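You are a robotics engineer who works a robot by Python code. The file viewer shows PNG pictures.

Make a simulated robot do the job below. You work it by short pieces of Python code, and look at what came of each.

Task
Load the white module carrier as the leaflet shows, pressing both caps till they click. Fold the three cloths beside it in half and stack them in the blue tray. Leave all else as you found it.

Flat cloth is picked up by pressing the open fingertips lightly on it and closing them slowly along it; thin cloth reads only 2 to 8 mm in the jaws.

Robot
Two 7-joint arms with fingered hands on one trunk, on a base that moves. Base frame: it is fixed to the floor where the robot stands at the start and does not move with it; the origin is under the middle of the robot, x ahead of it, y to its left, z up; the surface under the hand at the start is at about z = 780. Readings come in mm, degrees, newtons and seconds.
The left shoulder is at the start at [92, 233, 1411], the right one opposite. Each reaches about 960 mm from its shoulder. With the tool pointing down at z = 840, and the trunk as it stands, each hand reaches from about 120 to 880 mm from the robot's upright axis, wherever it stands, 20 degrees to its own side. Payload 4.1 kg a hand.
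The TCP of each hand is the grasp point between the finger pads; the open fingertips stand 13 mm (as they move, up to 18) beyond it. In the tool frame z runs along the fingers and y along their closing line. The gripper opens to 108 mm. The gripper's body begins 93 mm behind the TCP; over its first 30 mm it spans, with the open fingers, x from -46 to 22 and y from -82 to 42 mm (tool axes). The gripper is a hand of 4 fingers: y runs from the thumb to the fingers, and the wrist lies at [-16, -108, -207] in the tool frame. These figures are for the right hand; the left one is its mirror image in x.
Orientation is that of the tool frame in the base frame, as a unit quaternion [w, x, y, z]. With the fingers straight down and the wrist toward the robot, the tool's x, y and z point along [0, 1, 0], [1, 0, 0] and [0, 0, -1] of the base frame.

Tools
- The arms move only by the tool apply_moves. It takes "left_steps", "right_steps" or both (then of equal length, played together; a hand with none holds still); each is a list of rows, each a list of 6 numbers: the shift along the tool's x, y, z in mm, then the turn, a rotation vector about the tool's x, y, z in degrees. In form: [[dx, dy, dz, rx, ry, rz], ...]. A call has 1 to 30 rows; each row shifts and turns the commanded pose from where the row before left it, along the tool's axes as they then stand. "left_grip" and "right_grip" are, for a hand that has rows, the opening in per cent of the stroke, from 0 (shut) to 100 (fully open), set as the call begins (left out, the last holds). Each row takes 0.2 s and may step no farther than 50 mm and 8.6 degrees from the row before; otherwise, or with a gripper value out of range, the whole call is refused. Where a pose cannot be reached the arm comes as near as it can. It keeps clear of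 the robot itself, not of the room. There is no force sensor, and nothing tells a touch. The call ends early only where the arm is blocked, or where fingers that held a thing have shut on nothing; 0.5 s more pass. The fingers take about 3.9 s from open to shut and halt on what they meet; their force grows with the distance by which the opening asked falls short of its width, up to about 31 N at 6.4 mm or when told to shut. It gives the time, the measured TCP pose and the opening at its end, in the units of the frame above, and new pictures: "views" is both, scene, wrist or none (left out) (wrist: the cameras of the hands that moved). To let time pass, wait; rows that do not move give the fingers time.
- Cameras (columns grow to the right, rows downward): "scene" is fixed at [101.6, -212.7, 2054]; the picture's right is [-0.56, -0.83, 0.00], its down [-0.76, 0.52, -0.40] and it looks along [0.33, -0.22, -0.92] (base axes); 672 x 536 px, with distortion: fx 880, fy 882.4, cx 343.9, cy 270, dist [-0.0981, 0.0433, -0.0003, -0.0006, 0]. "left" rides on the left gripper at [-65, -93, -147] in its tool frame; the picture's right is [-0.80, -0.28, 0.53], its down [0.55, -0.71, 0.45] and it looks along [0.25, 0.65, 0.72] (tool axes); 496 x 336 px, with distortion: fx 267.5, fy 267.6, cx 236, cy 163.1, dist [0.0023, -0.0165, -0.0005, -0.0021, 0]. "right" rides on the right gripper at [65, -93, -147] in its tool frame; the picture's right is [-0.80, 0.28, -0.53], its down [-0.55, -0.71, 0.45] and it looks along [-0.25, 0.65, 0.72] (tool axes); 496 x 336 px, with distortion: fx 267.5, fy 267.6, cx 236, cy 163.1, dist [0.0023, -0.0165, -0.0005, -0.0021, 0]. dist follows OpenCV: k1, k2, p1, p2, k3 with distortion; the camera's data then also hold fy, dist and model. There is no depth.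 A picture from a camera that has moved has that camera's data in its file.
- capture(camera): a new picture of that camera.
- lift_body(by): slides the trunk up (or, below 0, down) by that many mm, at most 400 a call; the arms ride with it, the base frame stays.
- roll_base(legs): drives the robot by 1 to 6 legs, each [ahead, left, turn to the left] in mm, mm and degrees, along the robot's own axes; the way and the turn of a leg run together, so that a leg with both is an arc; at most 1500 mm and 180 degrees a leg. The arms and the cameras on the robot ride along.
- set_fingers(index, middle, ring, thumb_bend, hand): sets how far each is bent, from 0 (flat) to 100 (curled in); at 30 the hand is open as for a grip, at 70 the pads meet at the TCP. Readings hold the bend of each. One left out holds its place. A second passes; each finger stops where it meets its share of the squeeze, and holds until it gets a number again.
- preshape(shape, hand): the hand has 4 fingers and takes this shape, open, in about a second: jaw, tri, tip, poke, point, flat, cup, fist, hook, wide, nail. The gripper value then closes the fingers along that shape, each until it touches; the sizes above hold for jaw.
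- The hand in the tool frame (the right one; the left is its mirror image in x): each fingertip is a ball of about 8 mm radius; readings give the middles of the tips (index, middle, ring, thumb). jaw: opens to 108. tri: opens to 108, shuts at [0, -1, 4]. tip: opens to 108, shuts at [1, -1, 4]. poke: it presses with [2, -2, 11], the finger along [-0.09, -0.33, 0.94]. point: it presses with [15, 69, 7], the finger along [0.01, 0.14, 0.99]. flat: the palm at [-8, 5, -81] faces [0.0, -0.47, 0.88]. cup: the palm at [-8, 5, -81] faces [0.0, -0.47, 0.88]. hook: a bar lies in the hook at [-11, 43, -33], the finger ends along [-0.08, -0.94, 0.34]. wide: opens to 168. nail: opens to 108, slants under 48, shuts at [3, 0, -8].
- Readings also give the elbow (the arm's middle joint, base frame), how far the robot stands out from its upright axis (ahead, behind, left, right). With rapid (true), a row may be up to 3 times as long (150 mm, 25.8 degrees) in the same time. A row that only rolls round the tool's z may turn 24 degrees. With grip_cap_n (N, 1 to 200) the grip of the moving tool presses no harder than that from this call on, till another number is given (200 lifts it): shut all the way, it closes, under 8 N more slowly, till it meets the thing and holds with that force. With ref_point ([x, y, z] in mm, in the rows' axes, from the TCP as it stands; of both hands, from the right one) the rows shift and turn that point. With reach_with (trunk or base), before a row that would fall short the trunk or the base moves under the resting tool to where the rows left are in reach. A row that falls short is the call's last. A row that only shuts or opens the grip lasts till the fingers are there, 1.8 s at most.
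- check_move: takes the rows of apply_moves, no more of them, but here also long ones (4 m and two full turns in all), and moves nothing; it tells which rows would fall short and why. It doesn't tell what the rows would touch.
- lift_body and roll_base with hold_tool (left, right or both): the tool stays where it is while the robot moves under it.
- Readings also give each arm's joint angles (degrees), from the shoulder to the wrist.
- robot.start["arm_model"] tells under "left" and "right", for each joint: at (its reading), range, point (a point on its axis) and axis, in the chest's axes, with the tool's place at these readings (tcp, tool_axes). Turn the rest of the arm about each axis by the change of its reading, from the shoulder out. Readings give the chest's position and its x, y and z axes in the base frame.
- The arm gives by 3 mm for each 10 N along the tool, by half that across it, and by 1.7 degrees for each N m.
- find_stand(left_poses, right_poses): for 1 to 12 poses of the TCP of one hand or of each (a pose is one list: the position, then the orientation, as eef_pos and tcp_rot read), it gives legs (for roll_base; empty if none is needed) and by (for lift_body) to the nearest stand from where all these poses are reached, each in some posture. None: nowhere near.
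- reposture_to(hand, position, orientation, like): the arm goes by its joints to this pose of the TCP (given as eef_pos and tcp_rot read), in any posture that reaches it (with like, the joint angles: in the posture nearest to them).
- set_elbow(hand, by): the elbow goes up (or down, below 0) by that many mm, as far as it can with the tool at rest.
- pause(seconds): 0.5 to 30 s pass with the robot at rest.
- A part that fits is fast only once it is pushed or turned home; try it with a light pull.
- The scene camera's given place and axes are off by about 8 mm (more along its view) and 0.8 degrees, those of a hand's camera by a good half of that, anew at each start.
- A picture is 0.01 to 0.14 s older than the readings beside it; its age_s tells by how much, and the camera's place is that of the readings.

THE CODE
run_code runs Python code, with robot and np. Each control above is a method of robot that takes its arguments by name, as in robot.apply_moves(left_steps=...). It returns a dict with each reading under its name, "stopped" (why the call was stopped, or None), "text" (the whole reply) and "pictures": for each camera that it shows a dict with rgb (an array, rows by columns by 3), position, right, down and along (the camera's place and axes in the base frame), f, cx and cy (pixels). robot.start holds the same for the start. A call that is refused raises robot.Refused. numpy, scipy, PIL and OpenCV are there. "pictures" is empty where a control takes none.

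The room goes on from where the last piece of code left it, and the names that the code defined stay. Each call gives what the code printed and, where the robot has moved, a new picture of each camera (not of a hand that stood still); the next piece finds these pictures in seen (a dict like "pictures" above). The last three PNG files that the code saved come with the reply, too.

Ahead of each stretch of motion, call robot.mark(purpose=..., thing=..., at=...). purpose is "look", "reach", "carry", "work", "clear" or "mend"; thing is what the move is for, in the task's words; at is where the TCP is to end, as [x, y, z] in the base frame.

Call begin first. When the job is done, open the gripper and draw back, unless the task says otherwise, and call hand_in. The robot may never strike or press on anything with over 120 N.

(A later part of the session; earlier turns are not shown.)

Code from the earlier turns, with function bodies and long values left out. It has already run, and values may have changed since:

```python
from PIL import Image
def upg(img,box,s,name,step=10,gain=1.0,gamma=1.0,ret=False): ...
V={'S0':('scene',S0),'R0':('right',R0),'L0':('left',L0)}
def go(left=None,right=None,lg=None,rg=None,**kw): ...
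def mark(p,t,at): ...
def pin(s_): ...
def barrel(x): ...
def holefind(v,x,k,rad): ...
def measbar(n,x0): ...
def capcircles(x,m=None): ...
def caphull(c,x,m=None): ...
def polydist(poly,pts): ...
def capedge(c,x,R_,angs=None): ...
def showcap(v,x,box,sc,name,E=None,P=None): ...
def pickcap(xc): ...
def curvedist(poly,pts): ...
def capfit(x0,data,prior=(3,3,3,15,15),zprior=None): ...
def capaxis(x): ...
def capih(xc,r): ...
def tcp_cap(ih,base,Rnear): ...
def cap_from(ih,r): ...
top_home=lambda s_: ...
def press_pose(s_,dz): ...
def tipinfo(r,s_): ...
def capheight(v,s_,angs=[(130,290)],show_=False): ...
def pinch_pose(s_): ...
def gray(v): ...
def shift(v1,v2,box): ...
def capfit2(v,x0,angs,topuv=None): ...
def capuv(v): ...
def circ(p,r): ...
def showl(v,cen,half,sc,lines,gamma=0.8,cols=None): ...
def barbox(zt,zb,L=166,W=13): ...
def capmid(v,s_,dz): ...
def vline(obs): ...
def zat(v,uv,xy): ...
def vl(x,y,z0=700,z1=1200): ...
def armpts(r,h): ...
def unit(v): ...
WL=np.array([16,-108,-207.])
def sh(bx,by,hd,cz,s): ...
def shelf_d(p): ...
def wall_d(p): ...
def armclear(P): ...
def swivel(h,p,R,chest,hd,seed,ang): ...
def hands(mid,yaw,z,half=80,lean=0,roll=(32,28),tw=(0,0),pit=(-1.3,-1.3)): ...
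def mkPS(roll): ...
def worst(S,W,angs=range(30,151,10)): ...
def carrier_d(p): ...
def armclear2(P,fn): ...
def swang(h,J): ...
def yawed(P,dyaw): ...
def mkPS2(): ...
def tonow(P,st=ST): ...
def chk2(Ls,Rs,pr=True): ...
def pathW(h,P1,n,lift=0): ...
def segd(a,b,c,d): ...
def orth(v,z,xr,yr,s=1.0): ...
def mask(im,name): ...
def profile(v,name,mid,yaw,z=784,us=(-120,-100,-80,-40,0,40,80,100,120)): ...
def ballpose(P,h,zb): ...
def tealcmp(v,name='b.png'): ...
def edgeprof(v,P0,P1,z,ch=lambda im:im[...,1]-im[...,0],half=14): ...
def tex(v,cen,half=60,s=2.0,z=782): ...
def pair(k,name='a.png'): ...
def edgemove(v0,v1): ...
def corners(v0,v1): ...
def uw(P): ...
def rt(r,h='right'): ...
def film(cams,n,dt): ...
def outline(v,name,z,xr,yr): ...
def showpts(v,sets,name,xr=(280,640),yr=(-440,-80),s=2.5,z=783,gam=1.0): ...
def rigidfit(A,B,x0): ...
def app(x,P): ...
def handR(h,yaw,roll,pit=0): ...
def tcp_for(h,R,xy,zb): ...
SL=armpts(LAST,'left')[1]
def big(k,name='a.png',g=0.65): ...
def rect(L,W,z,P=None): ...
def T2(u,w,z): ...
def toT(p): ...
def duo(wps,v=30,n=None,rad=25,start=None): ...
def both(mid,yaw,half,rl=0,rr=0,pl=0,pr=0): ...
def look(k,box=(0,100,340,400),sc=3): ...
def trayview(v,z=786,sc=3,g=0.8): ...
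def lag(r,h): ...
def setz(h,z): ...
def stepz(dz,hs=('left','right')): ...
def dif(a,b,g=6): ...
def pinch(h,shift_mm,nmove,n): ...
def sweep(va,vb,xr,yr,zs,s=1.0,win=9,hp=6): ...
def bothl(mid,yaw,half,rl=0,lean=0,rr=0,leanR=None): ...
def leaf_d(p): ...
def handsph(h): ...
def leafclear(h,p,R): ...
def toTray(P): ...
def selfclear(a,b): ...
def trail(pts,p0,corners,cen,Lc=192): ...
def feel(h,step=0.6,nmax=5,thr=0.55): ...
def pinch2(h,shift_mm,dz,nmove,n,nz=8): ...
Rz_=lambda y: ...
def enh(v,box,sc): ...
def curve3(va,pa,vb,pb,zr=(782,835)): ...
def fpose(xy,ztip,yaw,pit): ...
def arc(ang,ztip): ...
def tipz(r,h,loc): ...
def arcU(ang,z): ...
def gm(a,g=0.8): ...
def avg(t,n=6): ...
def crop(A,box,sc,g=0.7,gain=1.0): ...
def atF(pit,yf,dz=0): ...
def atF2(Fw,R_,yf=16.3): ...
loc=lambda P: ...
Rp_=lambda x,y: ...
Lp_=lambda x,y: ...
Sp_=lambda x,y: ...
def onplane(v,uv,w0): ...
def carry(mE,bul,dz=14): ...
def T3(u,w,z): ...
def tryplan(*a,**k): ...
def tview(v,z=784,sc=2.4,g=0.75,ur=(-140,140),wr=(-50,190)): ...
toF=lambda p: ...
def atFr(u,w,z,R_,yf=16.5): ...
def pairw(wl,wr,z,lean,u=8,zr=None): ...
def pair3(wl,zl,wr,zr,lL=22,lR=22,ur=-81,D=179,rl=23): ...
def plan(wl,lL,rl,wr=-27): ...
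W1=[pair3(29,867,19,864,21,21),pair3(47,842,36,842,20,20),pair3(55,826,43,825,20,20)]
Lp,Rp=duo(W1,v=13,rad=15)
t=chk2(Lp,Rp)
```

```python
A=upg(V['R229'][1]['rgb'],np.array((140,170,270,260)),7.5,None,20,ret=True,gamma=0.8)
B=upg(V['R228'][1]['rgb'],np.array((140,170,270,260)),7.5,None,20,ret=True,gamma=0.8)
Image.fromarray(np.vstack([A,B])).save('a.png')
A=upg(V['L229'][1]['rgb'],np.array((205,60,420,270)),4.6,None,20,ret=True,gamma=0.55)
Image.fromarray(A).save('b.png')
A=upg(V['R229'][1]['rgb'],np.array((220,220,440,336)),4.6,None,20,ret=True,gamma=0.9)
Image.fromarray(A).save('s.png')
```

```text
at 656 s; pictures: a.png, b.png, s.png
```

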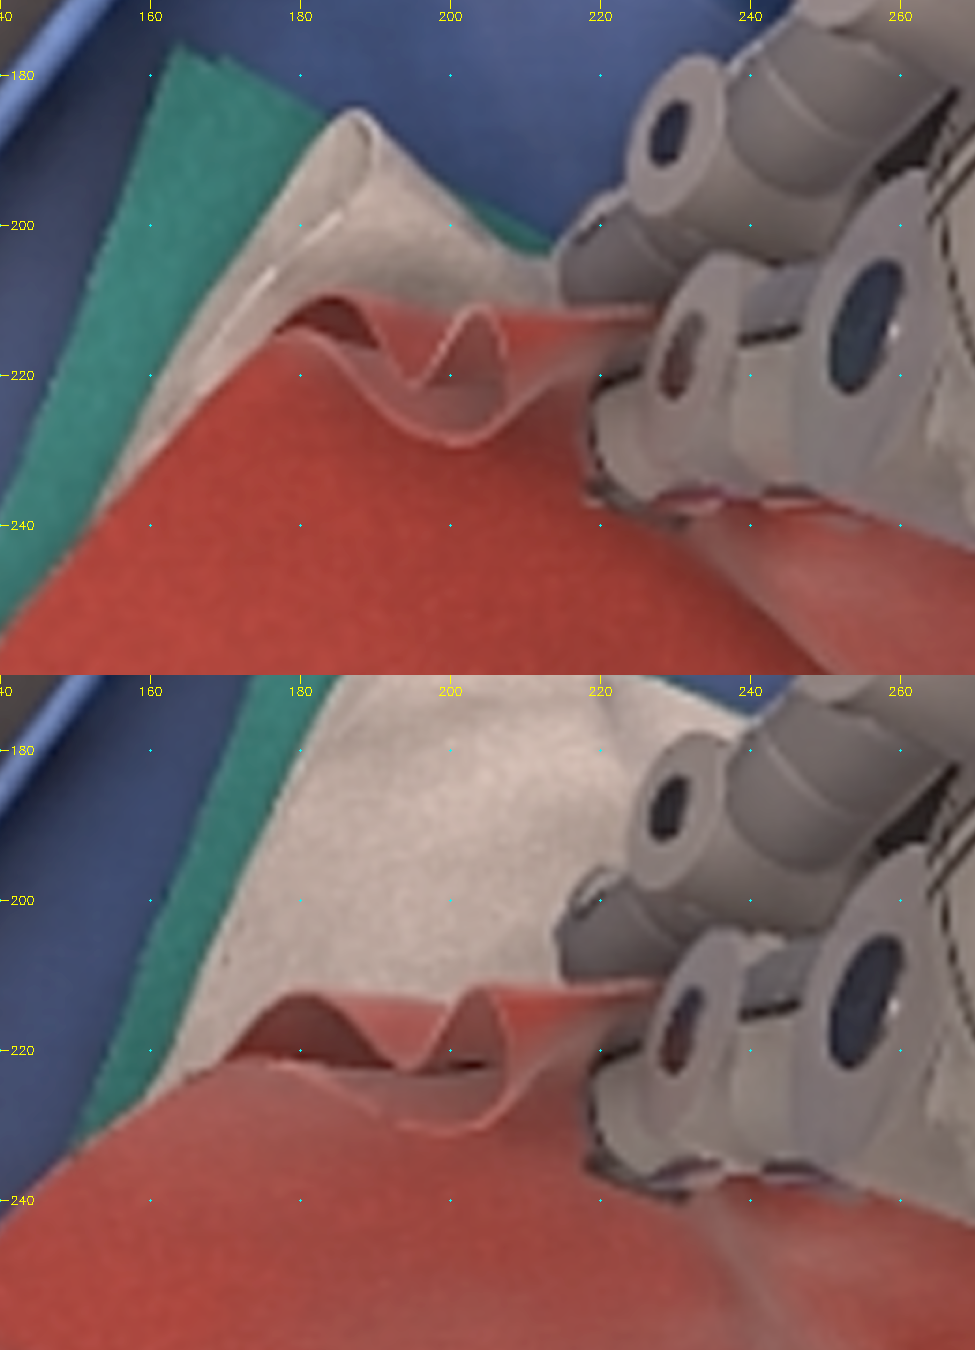

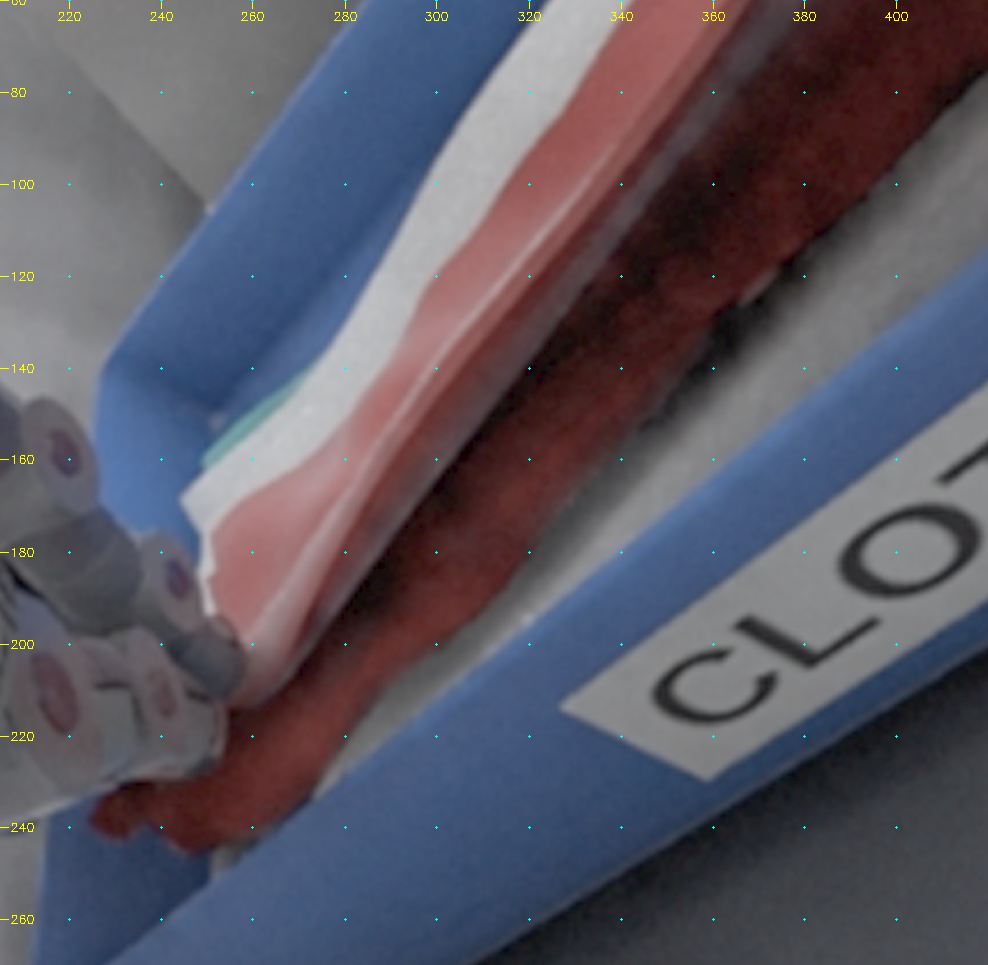

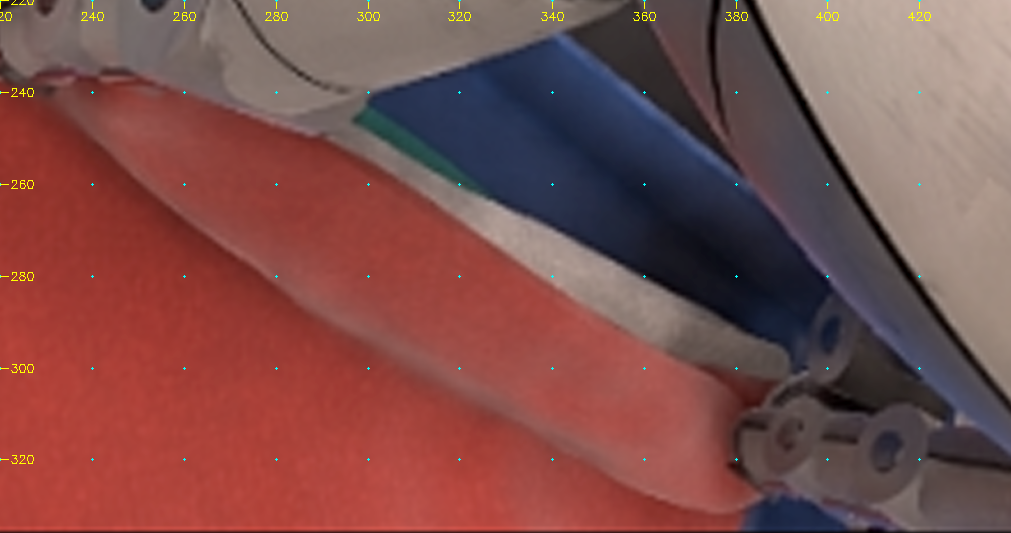

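```python
W1=[pair3(32,868,21,866,21,21),pair3(-8,904,-12,904,22,22),pair3(-45,927,-44,932,26,24,rl=25),pair3(-77,926,-62,930,30,26,rl=26),
    pair3(-78,906,-60,912,30,26,rl=26),pair3(-78,893,-46,905,30,25,rl=26),pair3(-45,888,-25,897,26,23,rl=25),pair3(2,884,-6,881,22,22)]
Lp,Rp=duo(W1,v=15,rad=8)
lc=min(leafclear('left',*a) for a in Lp); rc=min(leafclear('right',*a) for a in Rp)
print(len(Lp),round(lc),round(rc),round(min(selfclear(a,b) for a,b in zip(Lp,Rp))))
t=chk2(Lp,Rp)
if 'every row is in reach' in t and lc>=12:
    mark('mend','red cloth',Lp[-1][0])
    go(left=Lp,right=Rp)
    look(230)
    Image.fromarray(np.hstack([trayview(v,z=803,sc=2.5) for v in ['S230','R230','L230']])).save('b.png')
```

```text
23 12 75 32
every row is in reach
left t 661.0 pos [ 848.1 -283.9  884.4] err [1.47 0.79 0.4 ] roterr [ 0.16  0.01 -0.01] w 0.0 q [  80.   31. -114.   56.   21.   44.   37.]
right t 661.0 pos [ 669.9 -256.8  880.6] err [ 0.17  0.7  -0.4 ] roterr [0.46 0.27 0.1 ] w 0.0 q [  99.   29. -109.  101.   91.  -40.   17.]
at 661 s; pictures: scene, right, left, s.png, a.png, b.png
```

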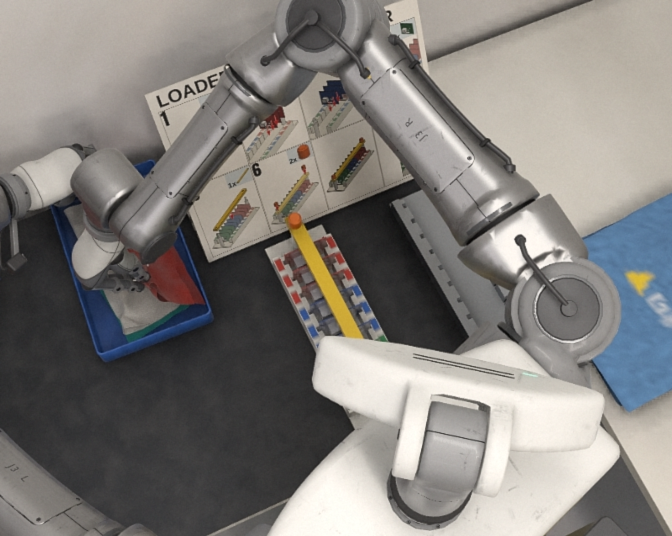

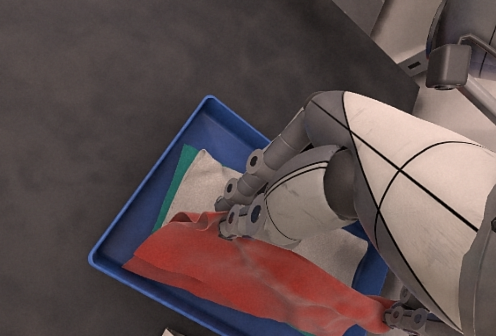

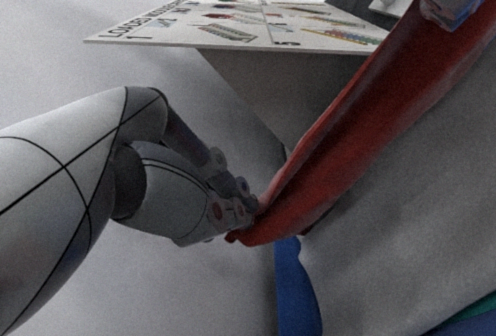

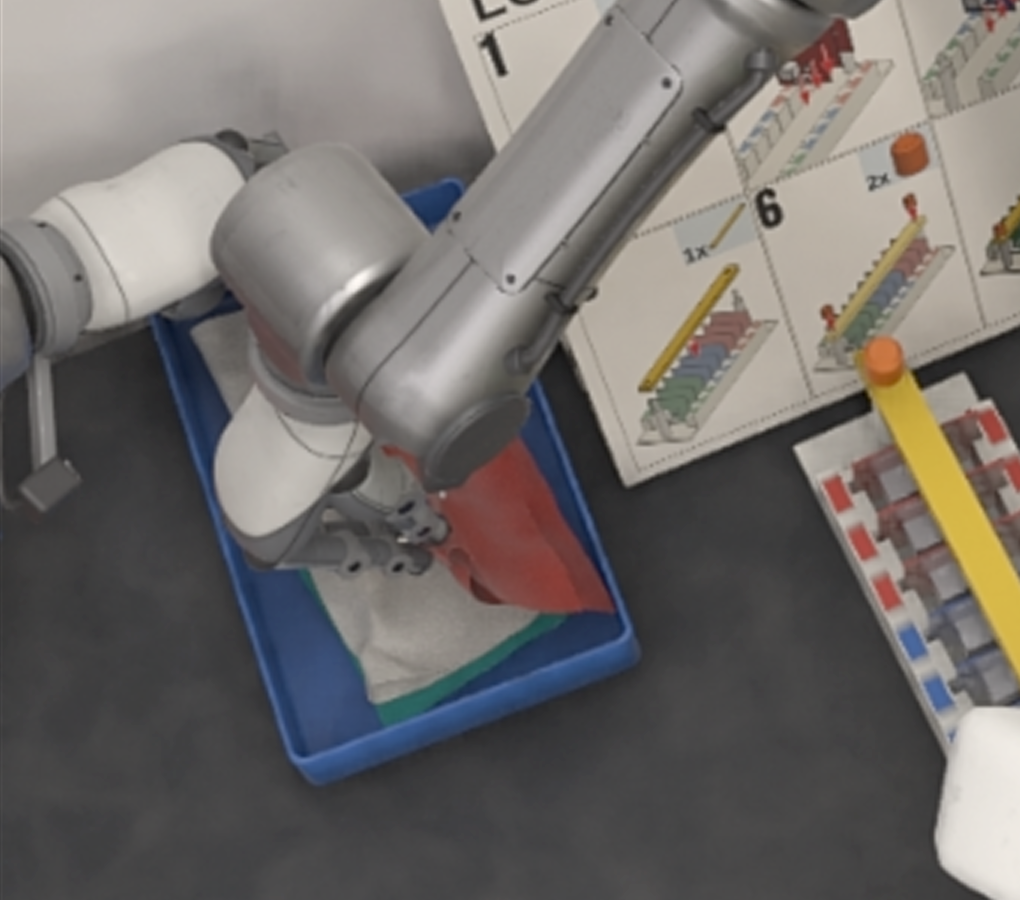

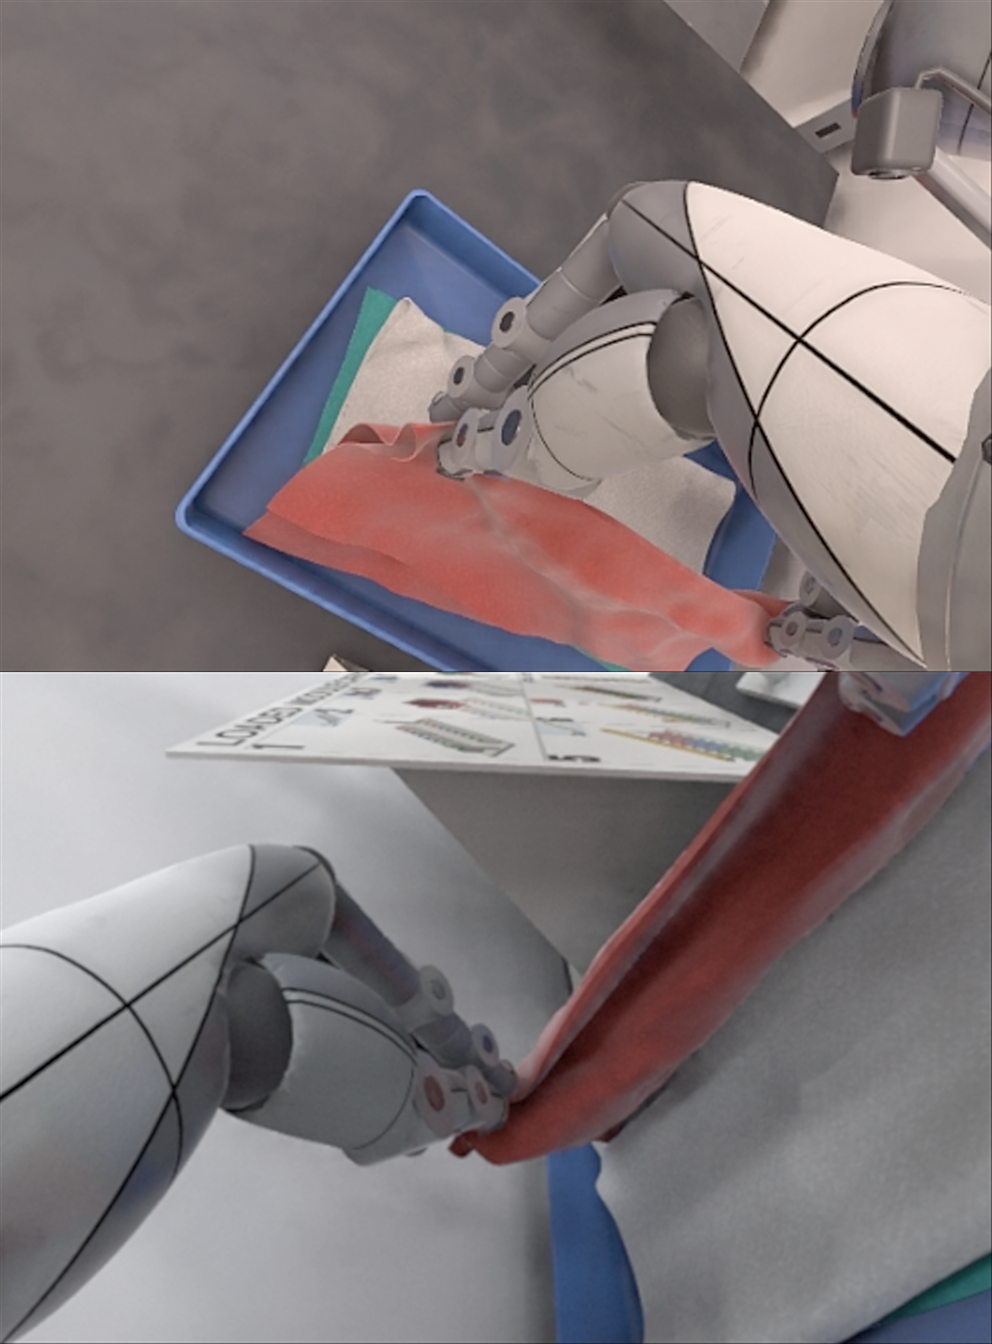

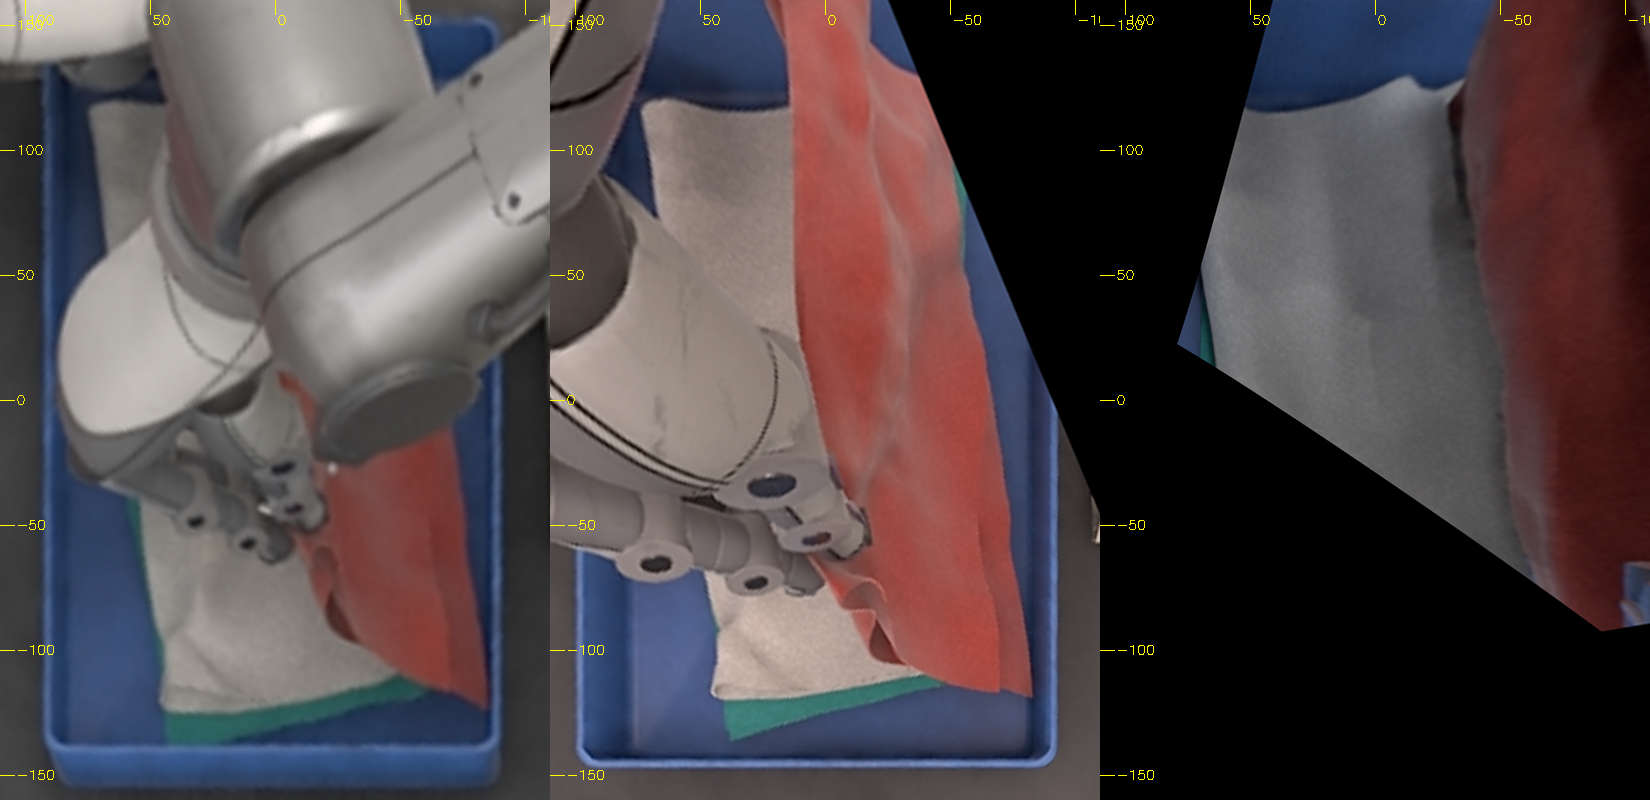

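```python
W1=[pair3(24,878,9,868,23,23),pair3(34,850,21,846,24,24),pair3(38,828,27,827,25,25)]
Lp,Rp=duo(W1,v=13,rad=12)
print(len(Lp),min(selfclear(a,b) for a,b in zip(Lp,Rp)))
t=chk2(Lp,Rp)
if 'every row is in reach' in t:
    mark('carry','red cloth',Lp[-1][0])
    go(left=Lp,right=Rp)
    look(231)
    Image.fromarray(np.hstack([trayview(v,z=806,sc=2.5) for v in ['S231','R231','L231']])).save('b.png')
```

```text
9 29.842984026677215
every row is in reach
left t 663.3 pos [ 855.7 -248.8  828. ] err [2.15 0.57 0.  ] roterr [ 0.14  0.43 -0.21] w 0.0 q [  72.   26. -116.   42.   26.   53.   33.]
right t 663.3 pos [ 676.6 -224.1  826.4] err [ 0.4   1.04 -0.6 ] roterr [ 0.34 -0.15 -0.22] w 0.0 q [  94.   19. -110.   89.   93.  -42.   12.]
at 663 s; pictures: scene, right, left, s.png, a.png, b.png
```

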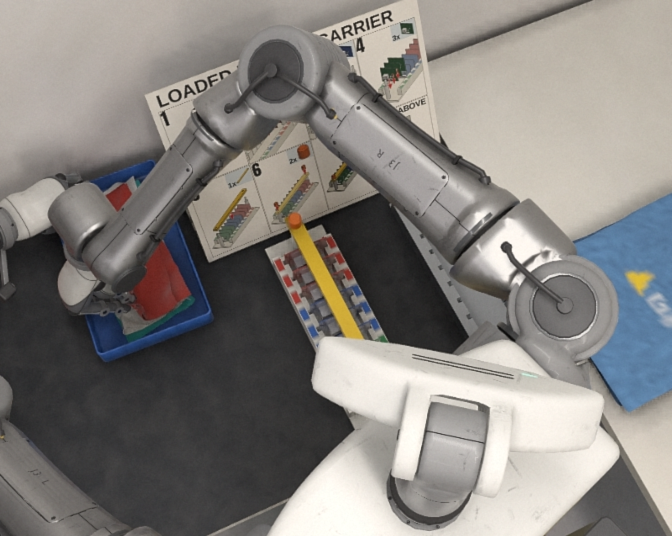

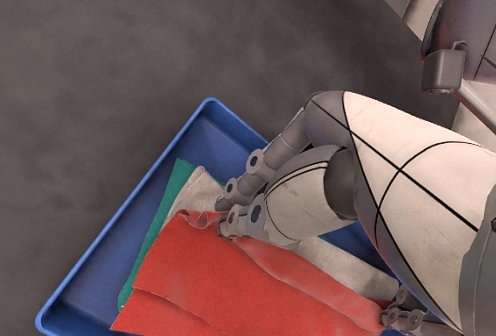

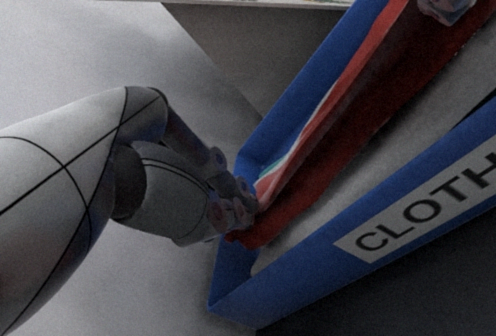

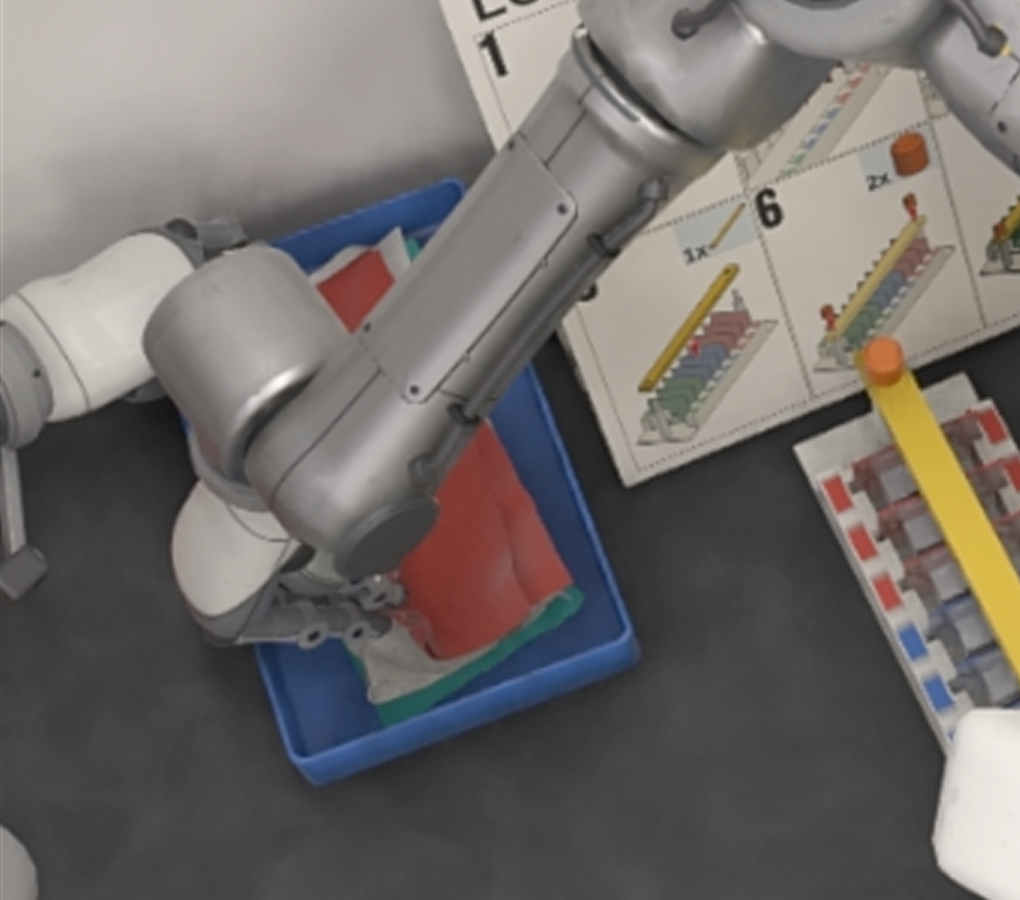

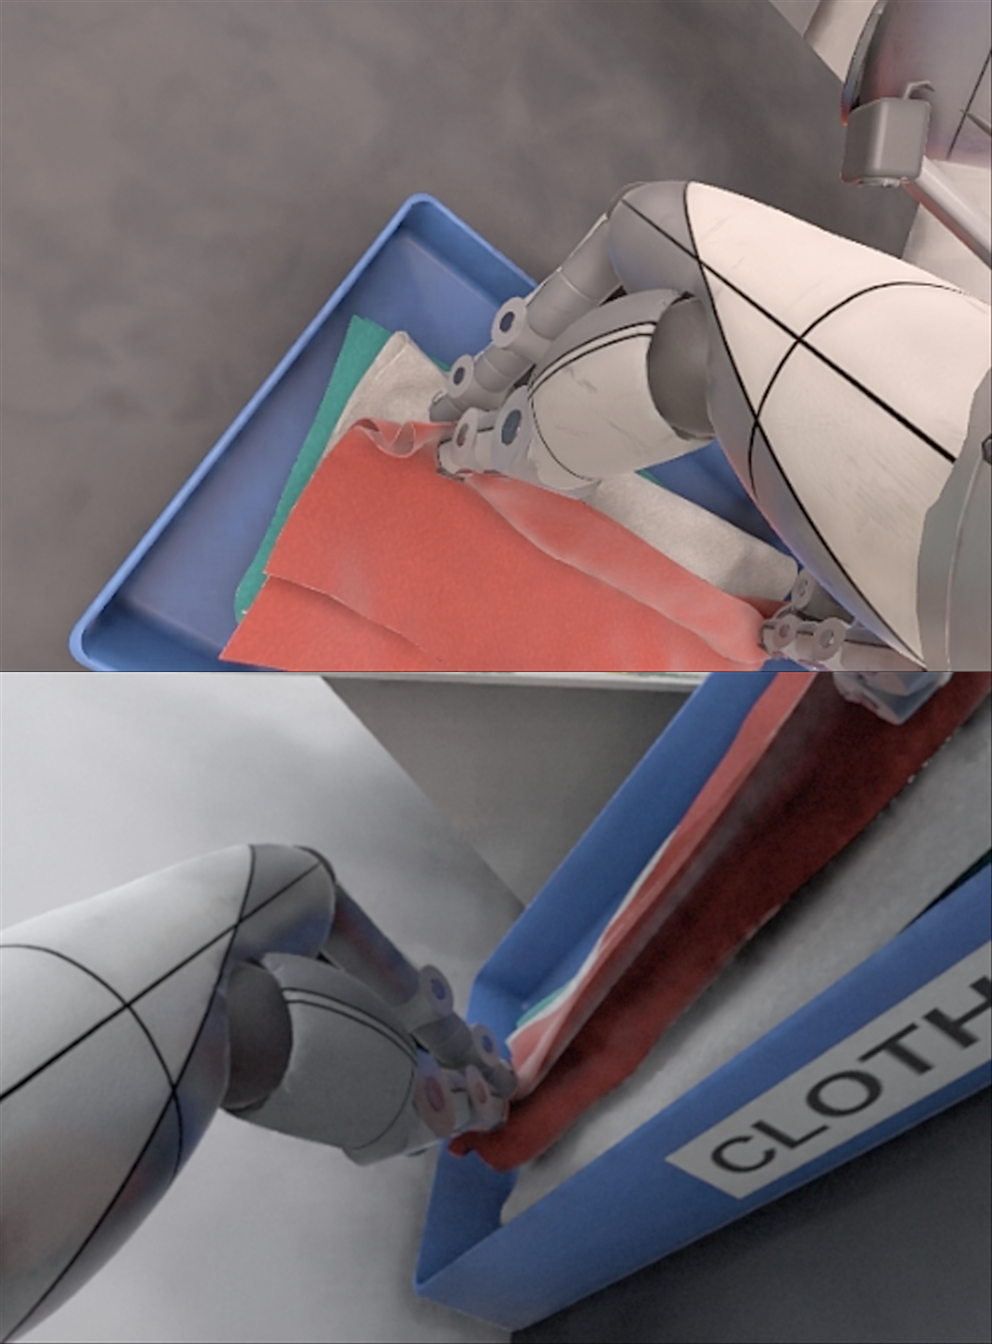

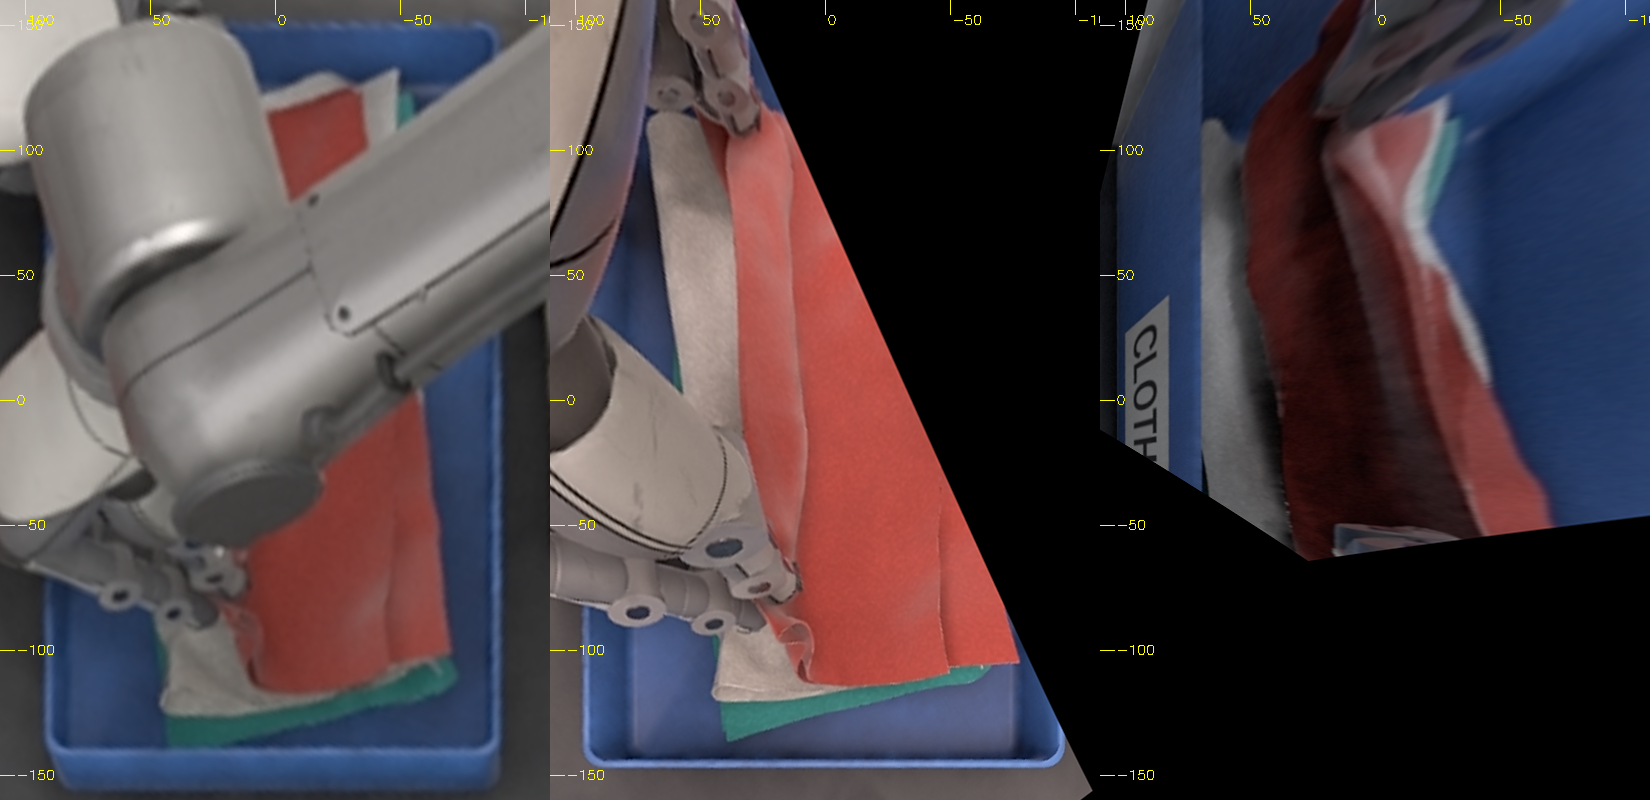

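```python
W1=[pair3(40,831,29,830,25,25)]
Lp,Rp=duo(W1,n=4)
mark('clear','red cloth',Lp[-1][0])
r=go(left=Lp,right=Rp,lg=22,rg=22)
print(r['left_fingertips'],r['right_fingertips'])
look(232)
Image.fromarray(np.hstack([trayview(v,z=806,sc=2.5) for v in ['S232','R232','L232']])).save('b.png')
```

```text
left t 665.9 pos [ 855.5 -246.3  831.1] err [1.56 1.1  0.1 ] roterr [ 0.15  0.54 -0.18] w 23.6 q [  73.   27. -116.   43.   26.   53.   33.]
right t 665.9 pos [ 676.9 -222.3  829.7] err [ 0.31  0.88 -0.3 ] roterr [ 0.34 -0.15 -0.22] w 23.4 q [  95.   19. -109.   89.   94.  -42.   12.]
[[-9.0, 20.2, 3.8], [9.5, 19.0, 3.6], [26.4, 20.0, -0.4], [1.2, -20.0, 2.3]] [[9.3, 20.1, 5.6], [-9.6, 19.8, 4.0], [-27.1, 20.1, 0.1], [-1.3, -20.6, 3.0]]
at 666 s; pictures: scene, right, left, s.png, a.png, b.png
```

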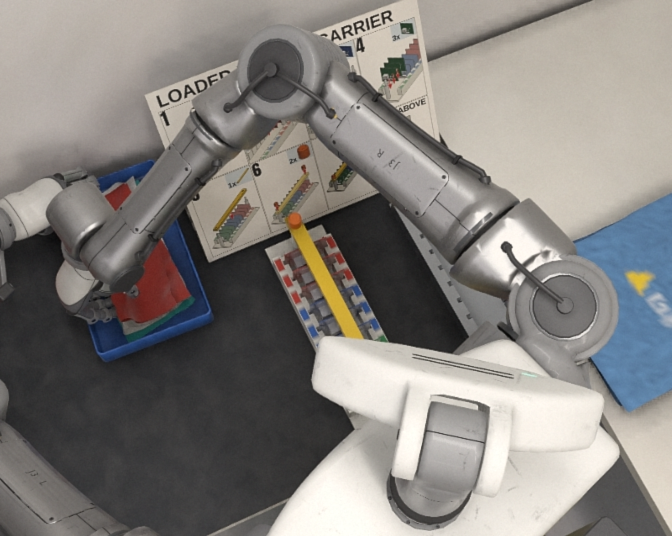

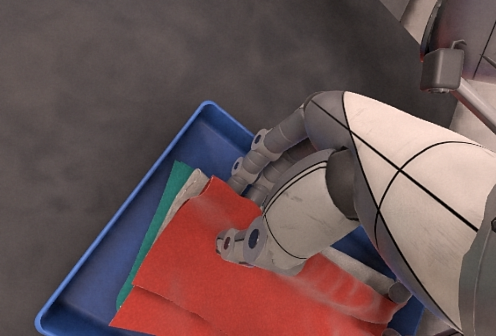

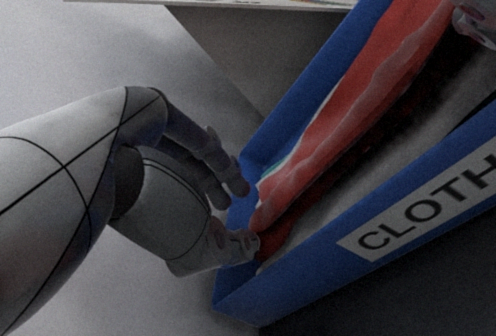

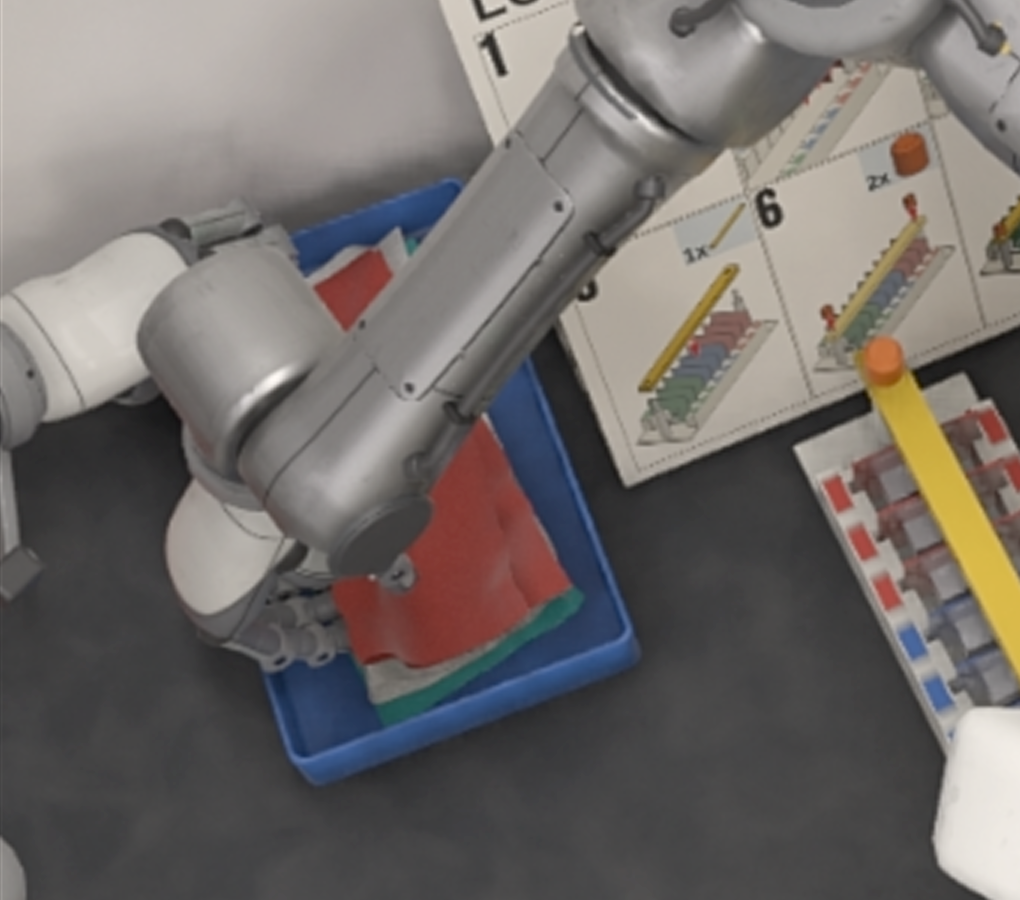

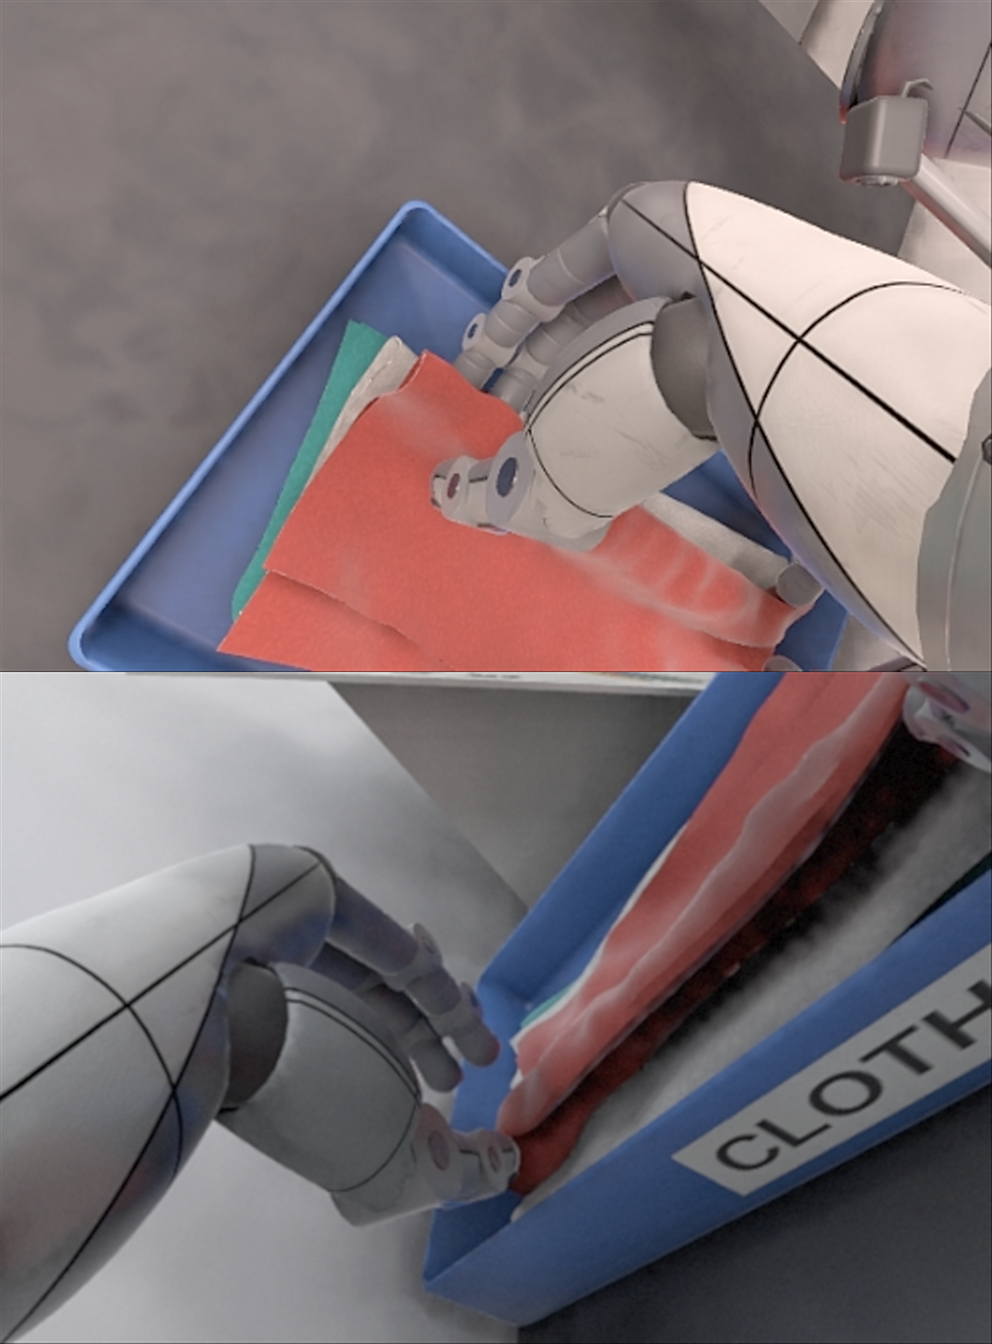

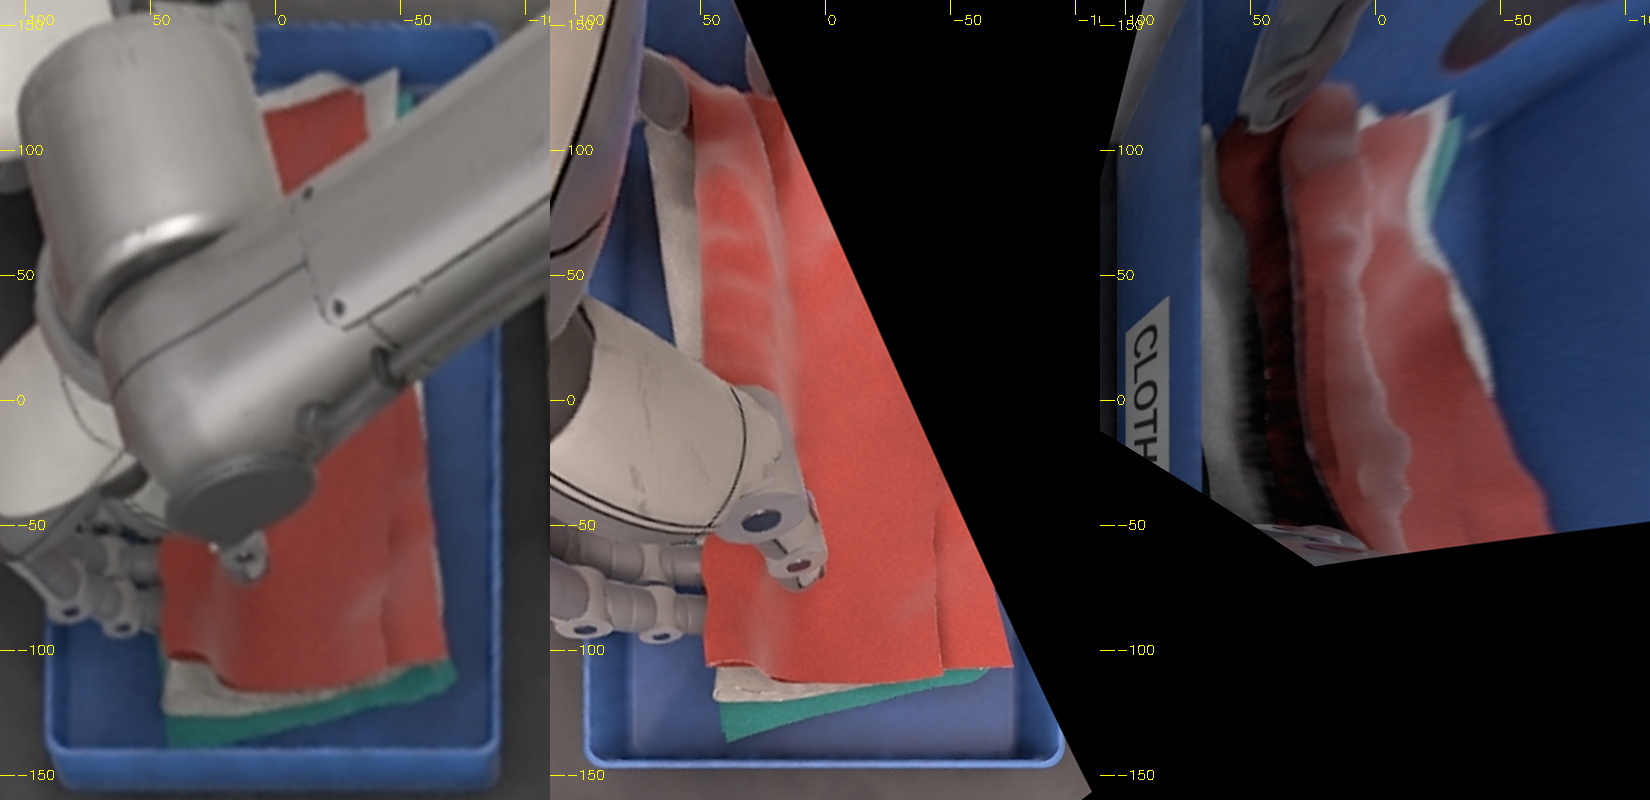

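```python
W1=[pair3(56,837,48,837,12,14)]
Lp,Rp=duo(W1,n=5)
print(min(selfclear(a,b) for a,b in zip(Lp,Rp)))
t=chk2(Lp,Rp)
if 'every row is in reach' in t:
    mark('clear','red cloth',Lp[-1][0])
    r=go(left=Lp,right=Rp)
    look(233)
    Image.fromarray(np.hstack([trayview(v,z=806,sc=2.5) for v in ['S233','R233','L233']])).save('b.png')
```

```text
29.351573389623198
every row is in reach
left t 667.4 pos [ 857.7 -231.5  837.5] err [0.47 0.25 0.5 ] roterr [ 0.17  0.14 -0.12] w 23.6 q [  80.   30. -121.   50.   19.   44.   37.]
right t 667.4 pos [ 680.6 -203.5  836.5] err [ 0.29  1.05 -0.5 ] roterr [ 0.06 -0.02  0.17] w 23.4 q [  94.   24. -110.   94.   84.  -31.   20.]
at 667 s; pictures: scene, right, left, s.png, a.png, b.png
```

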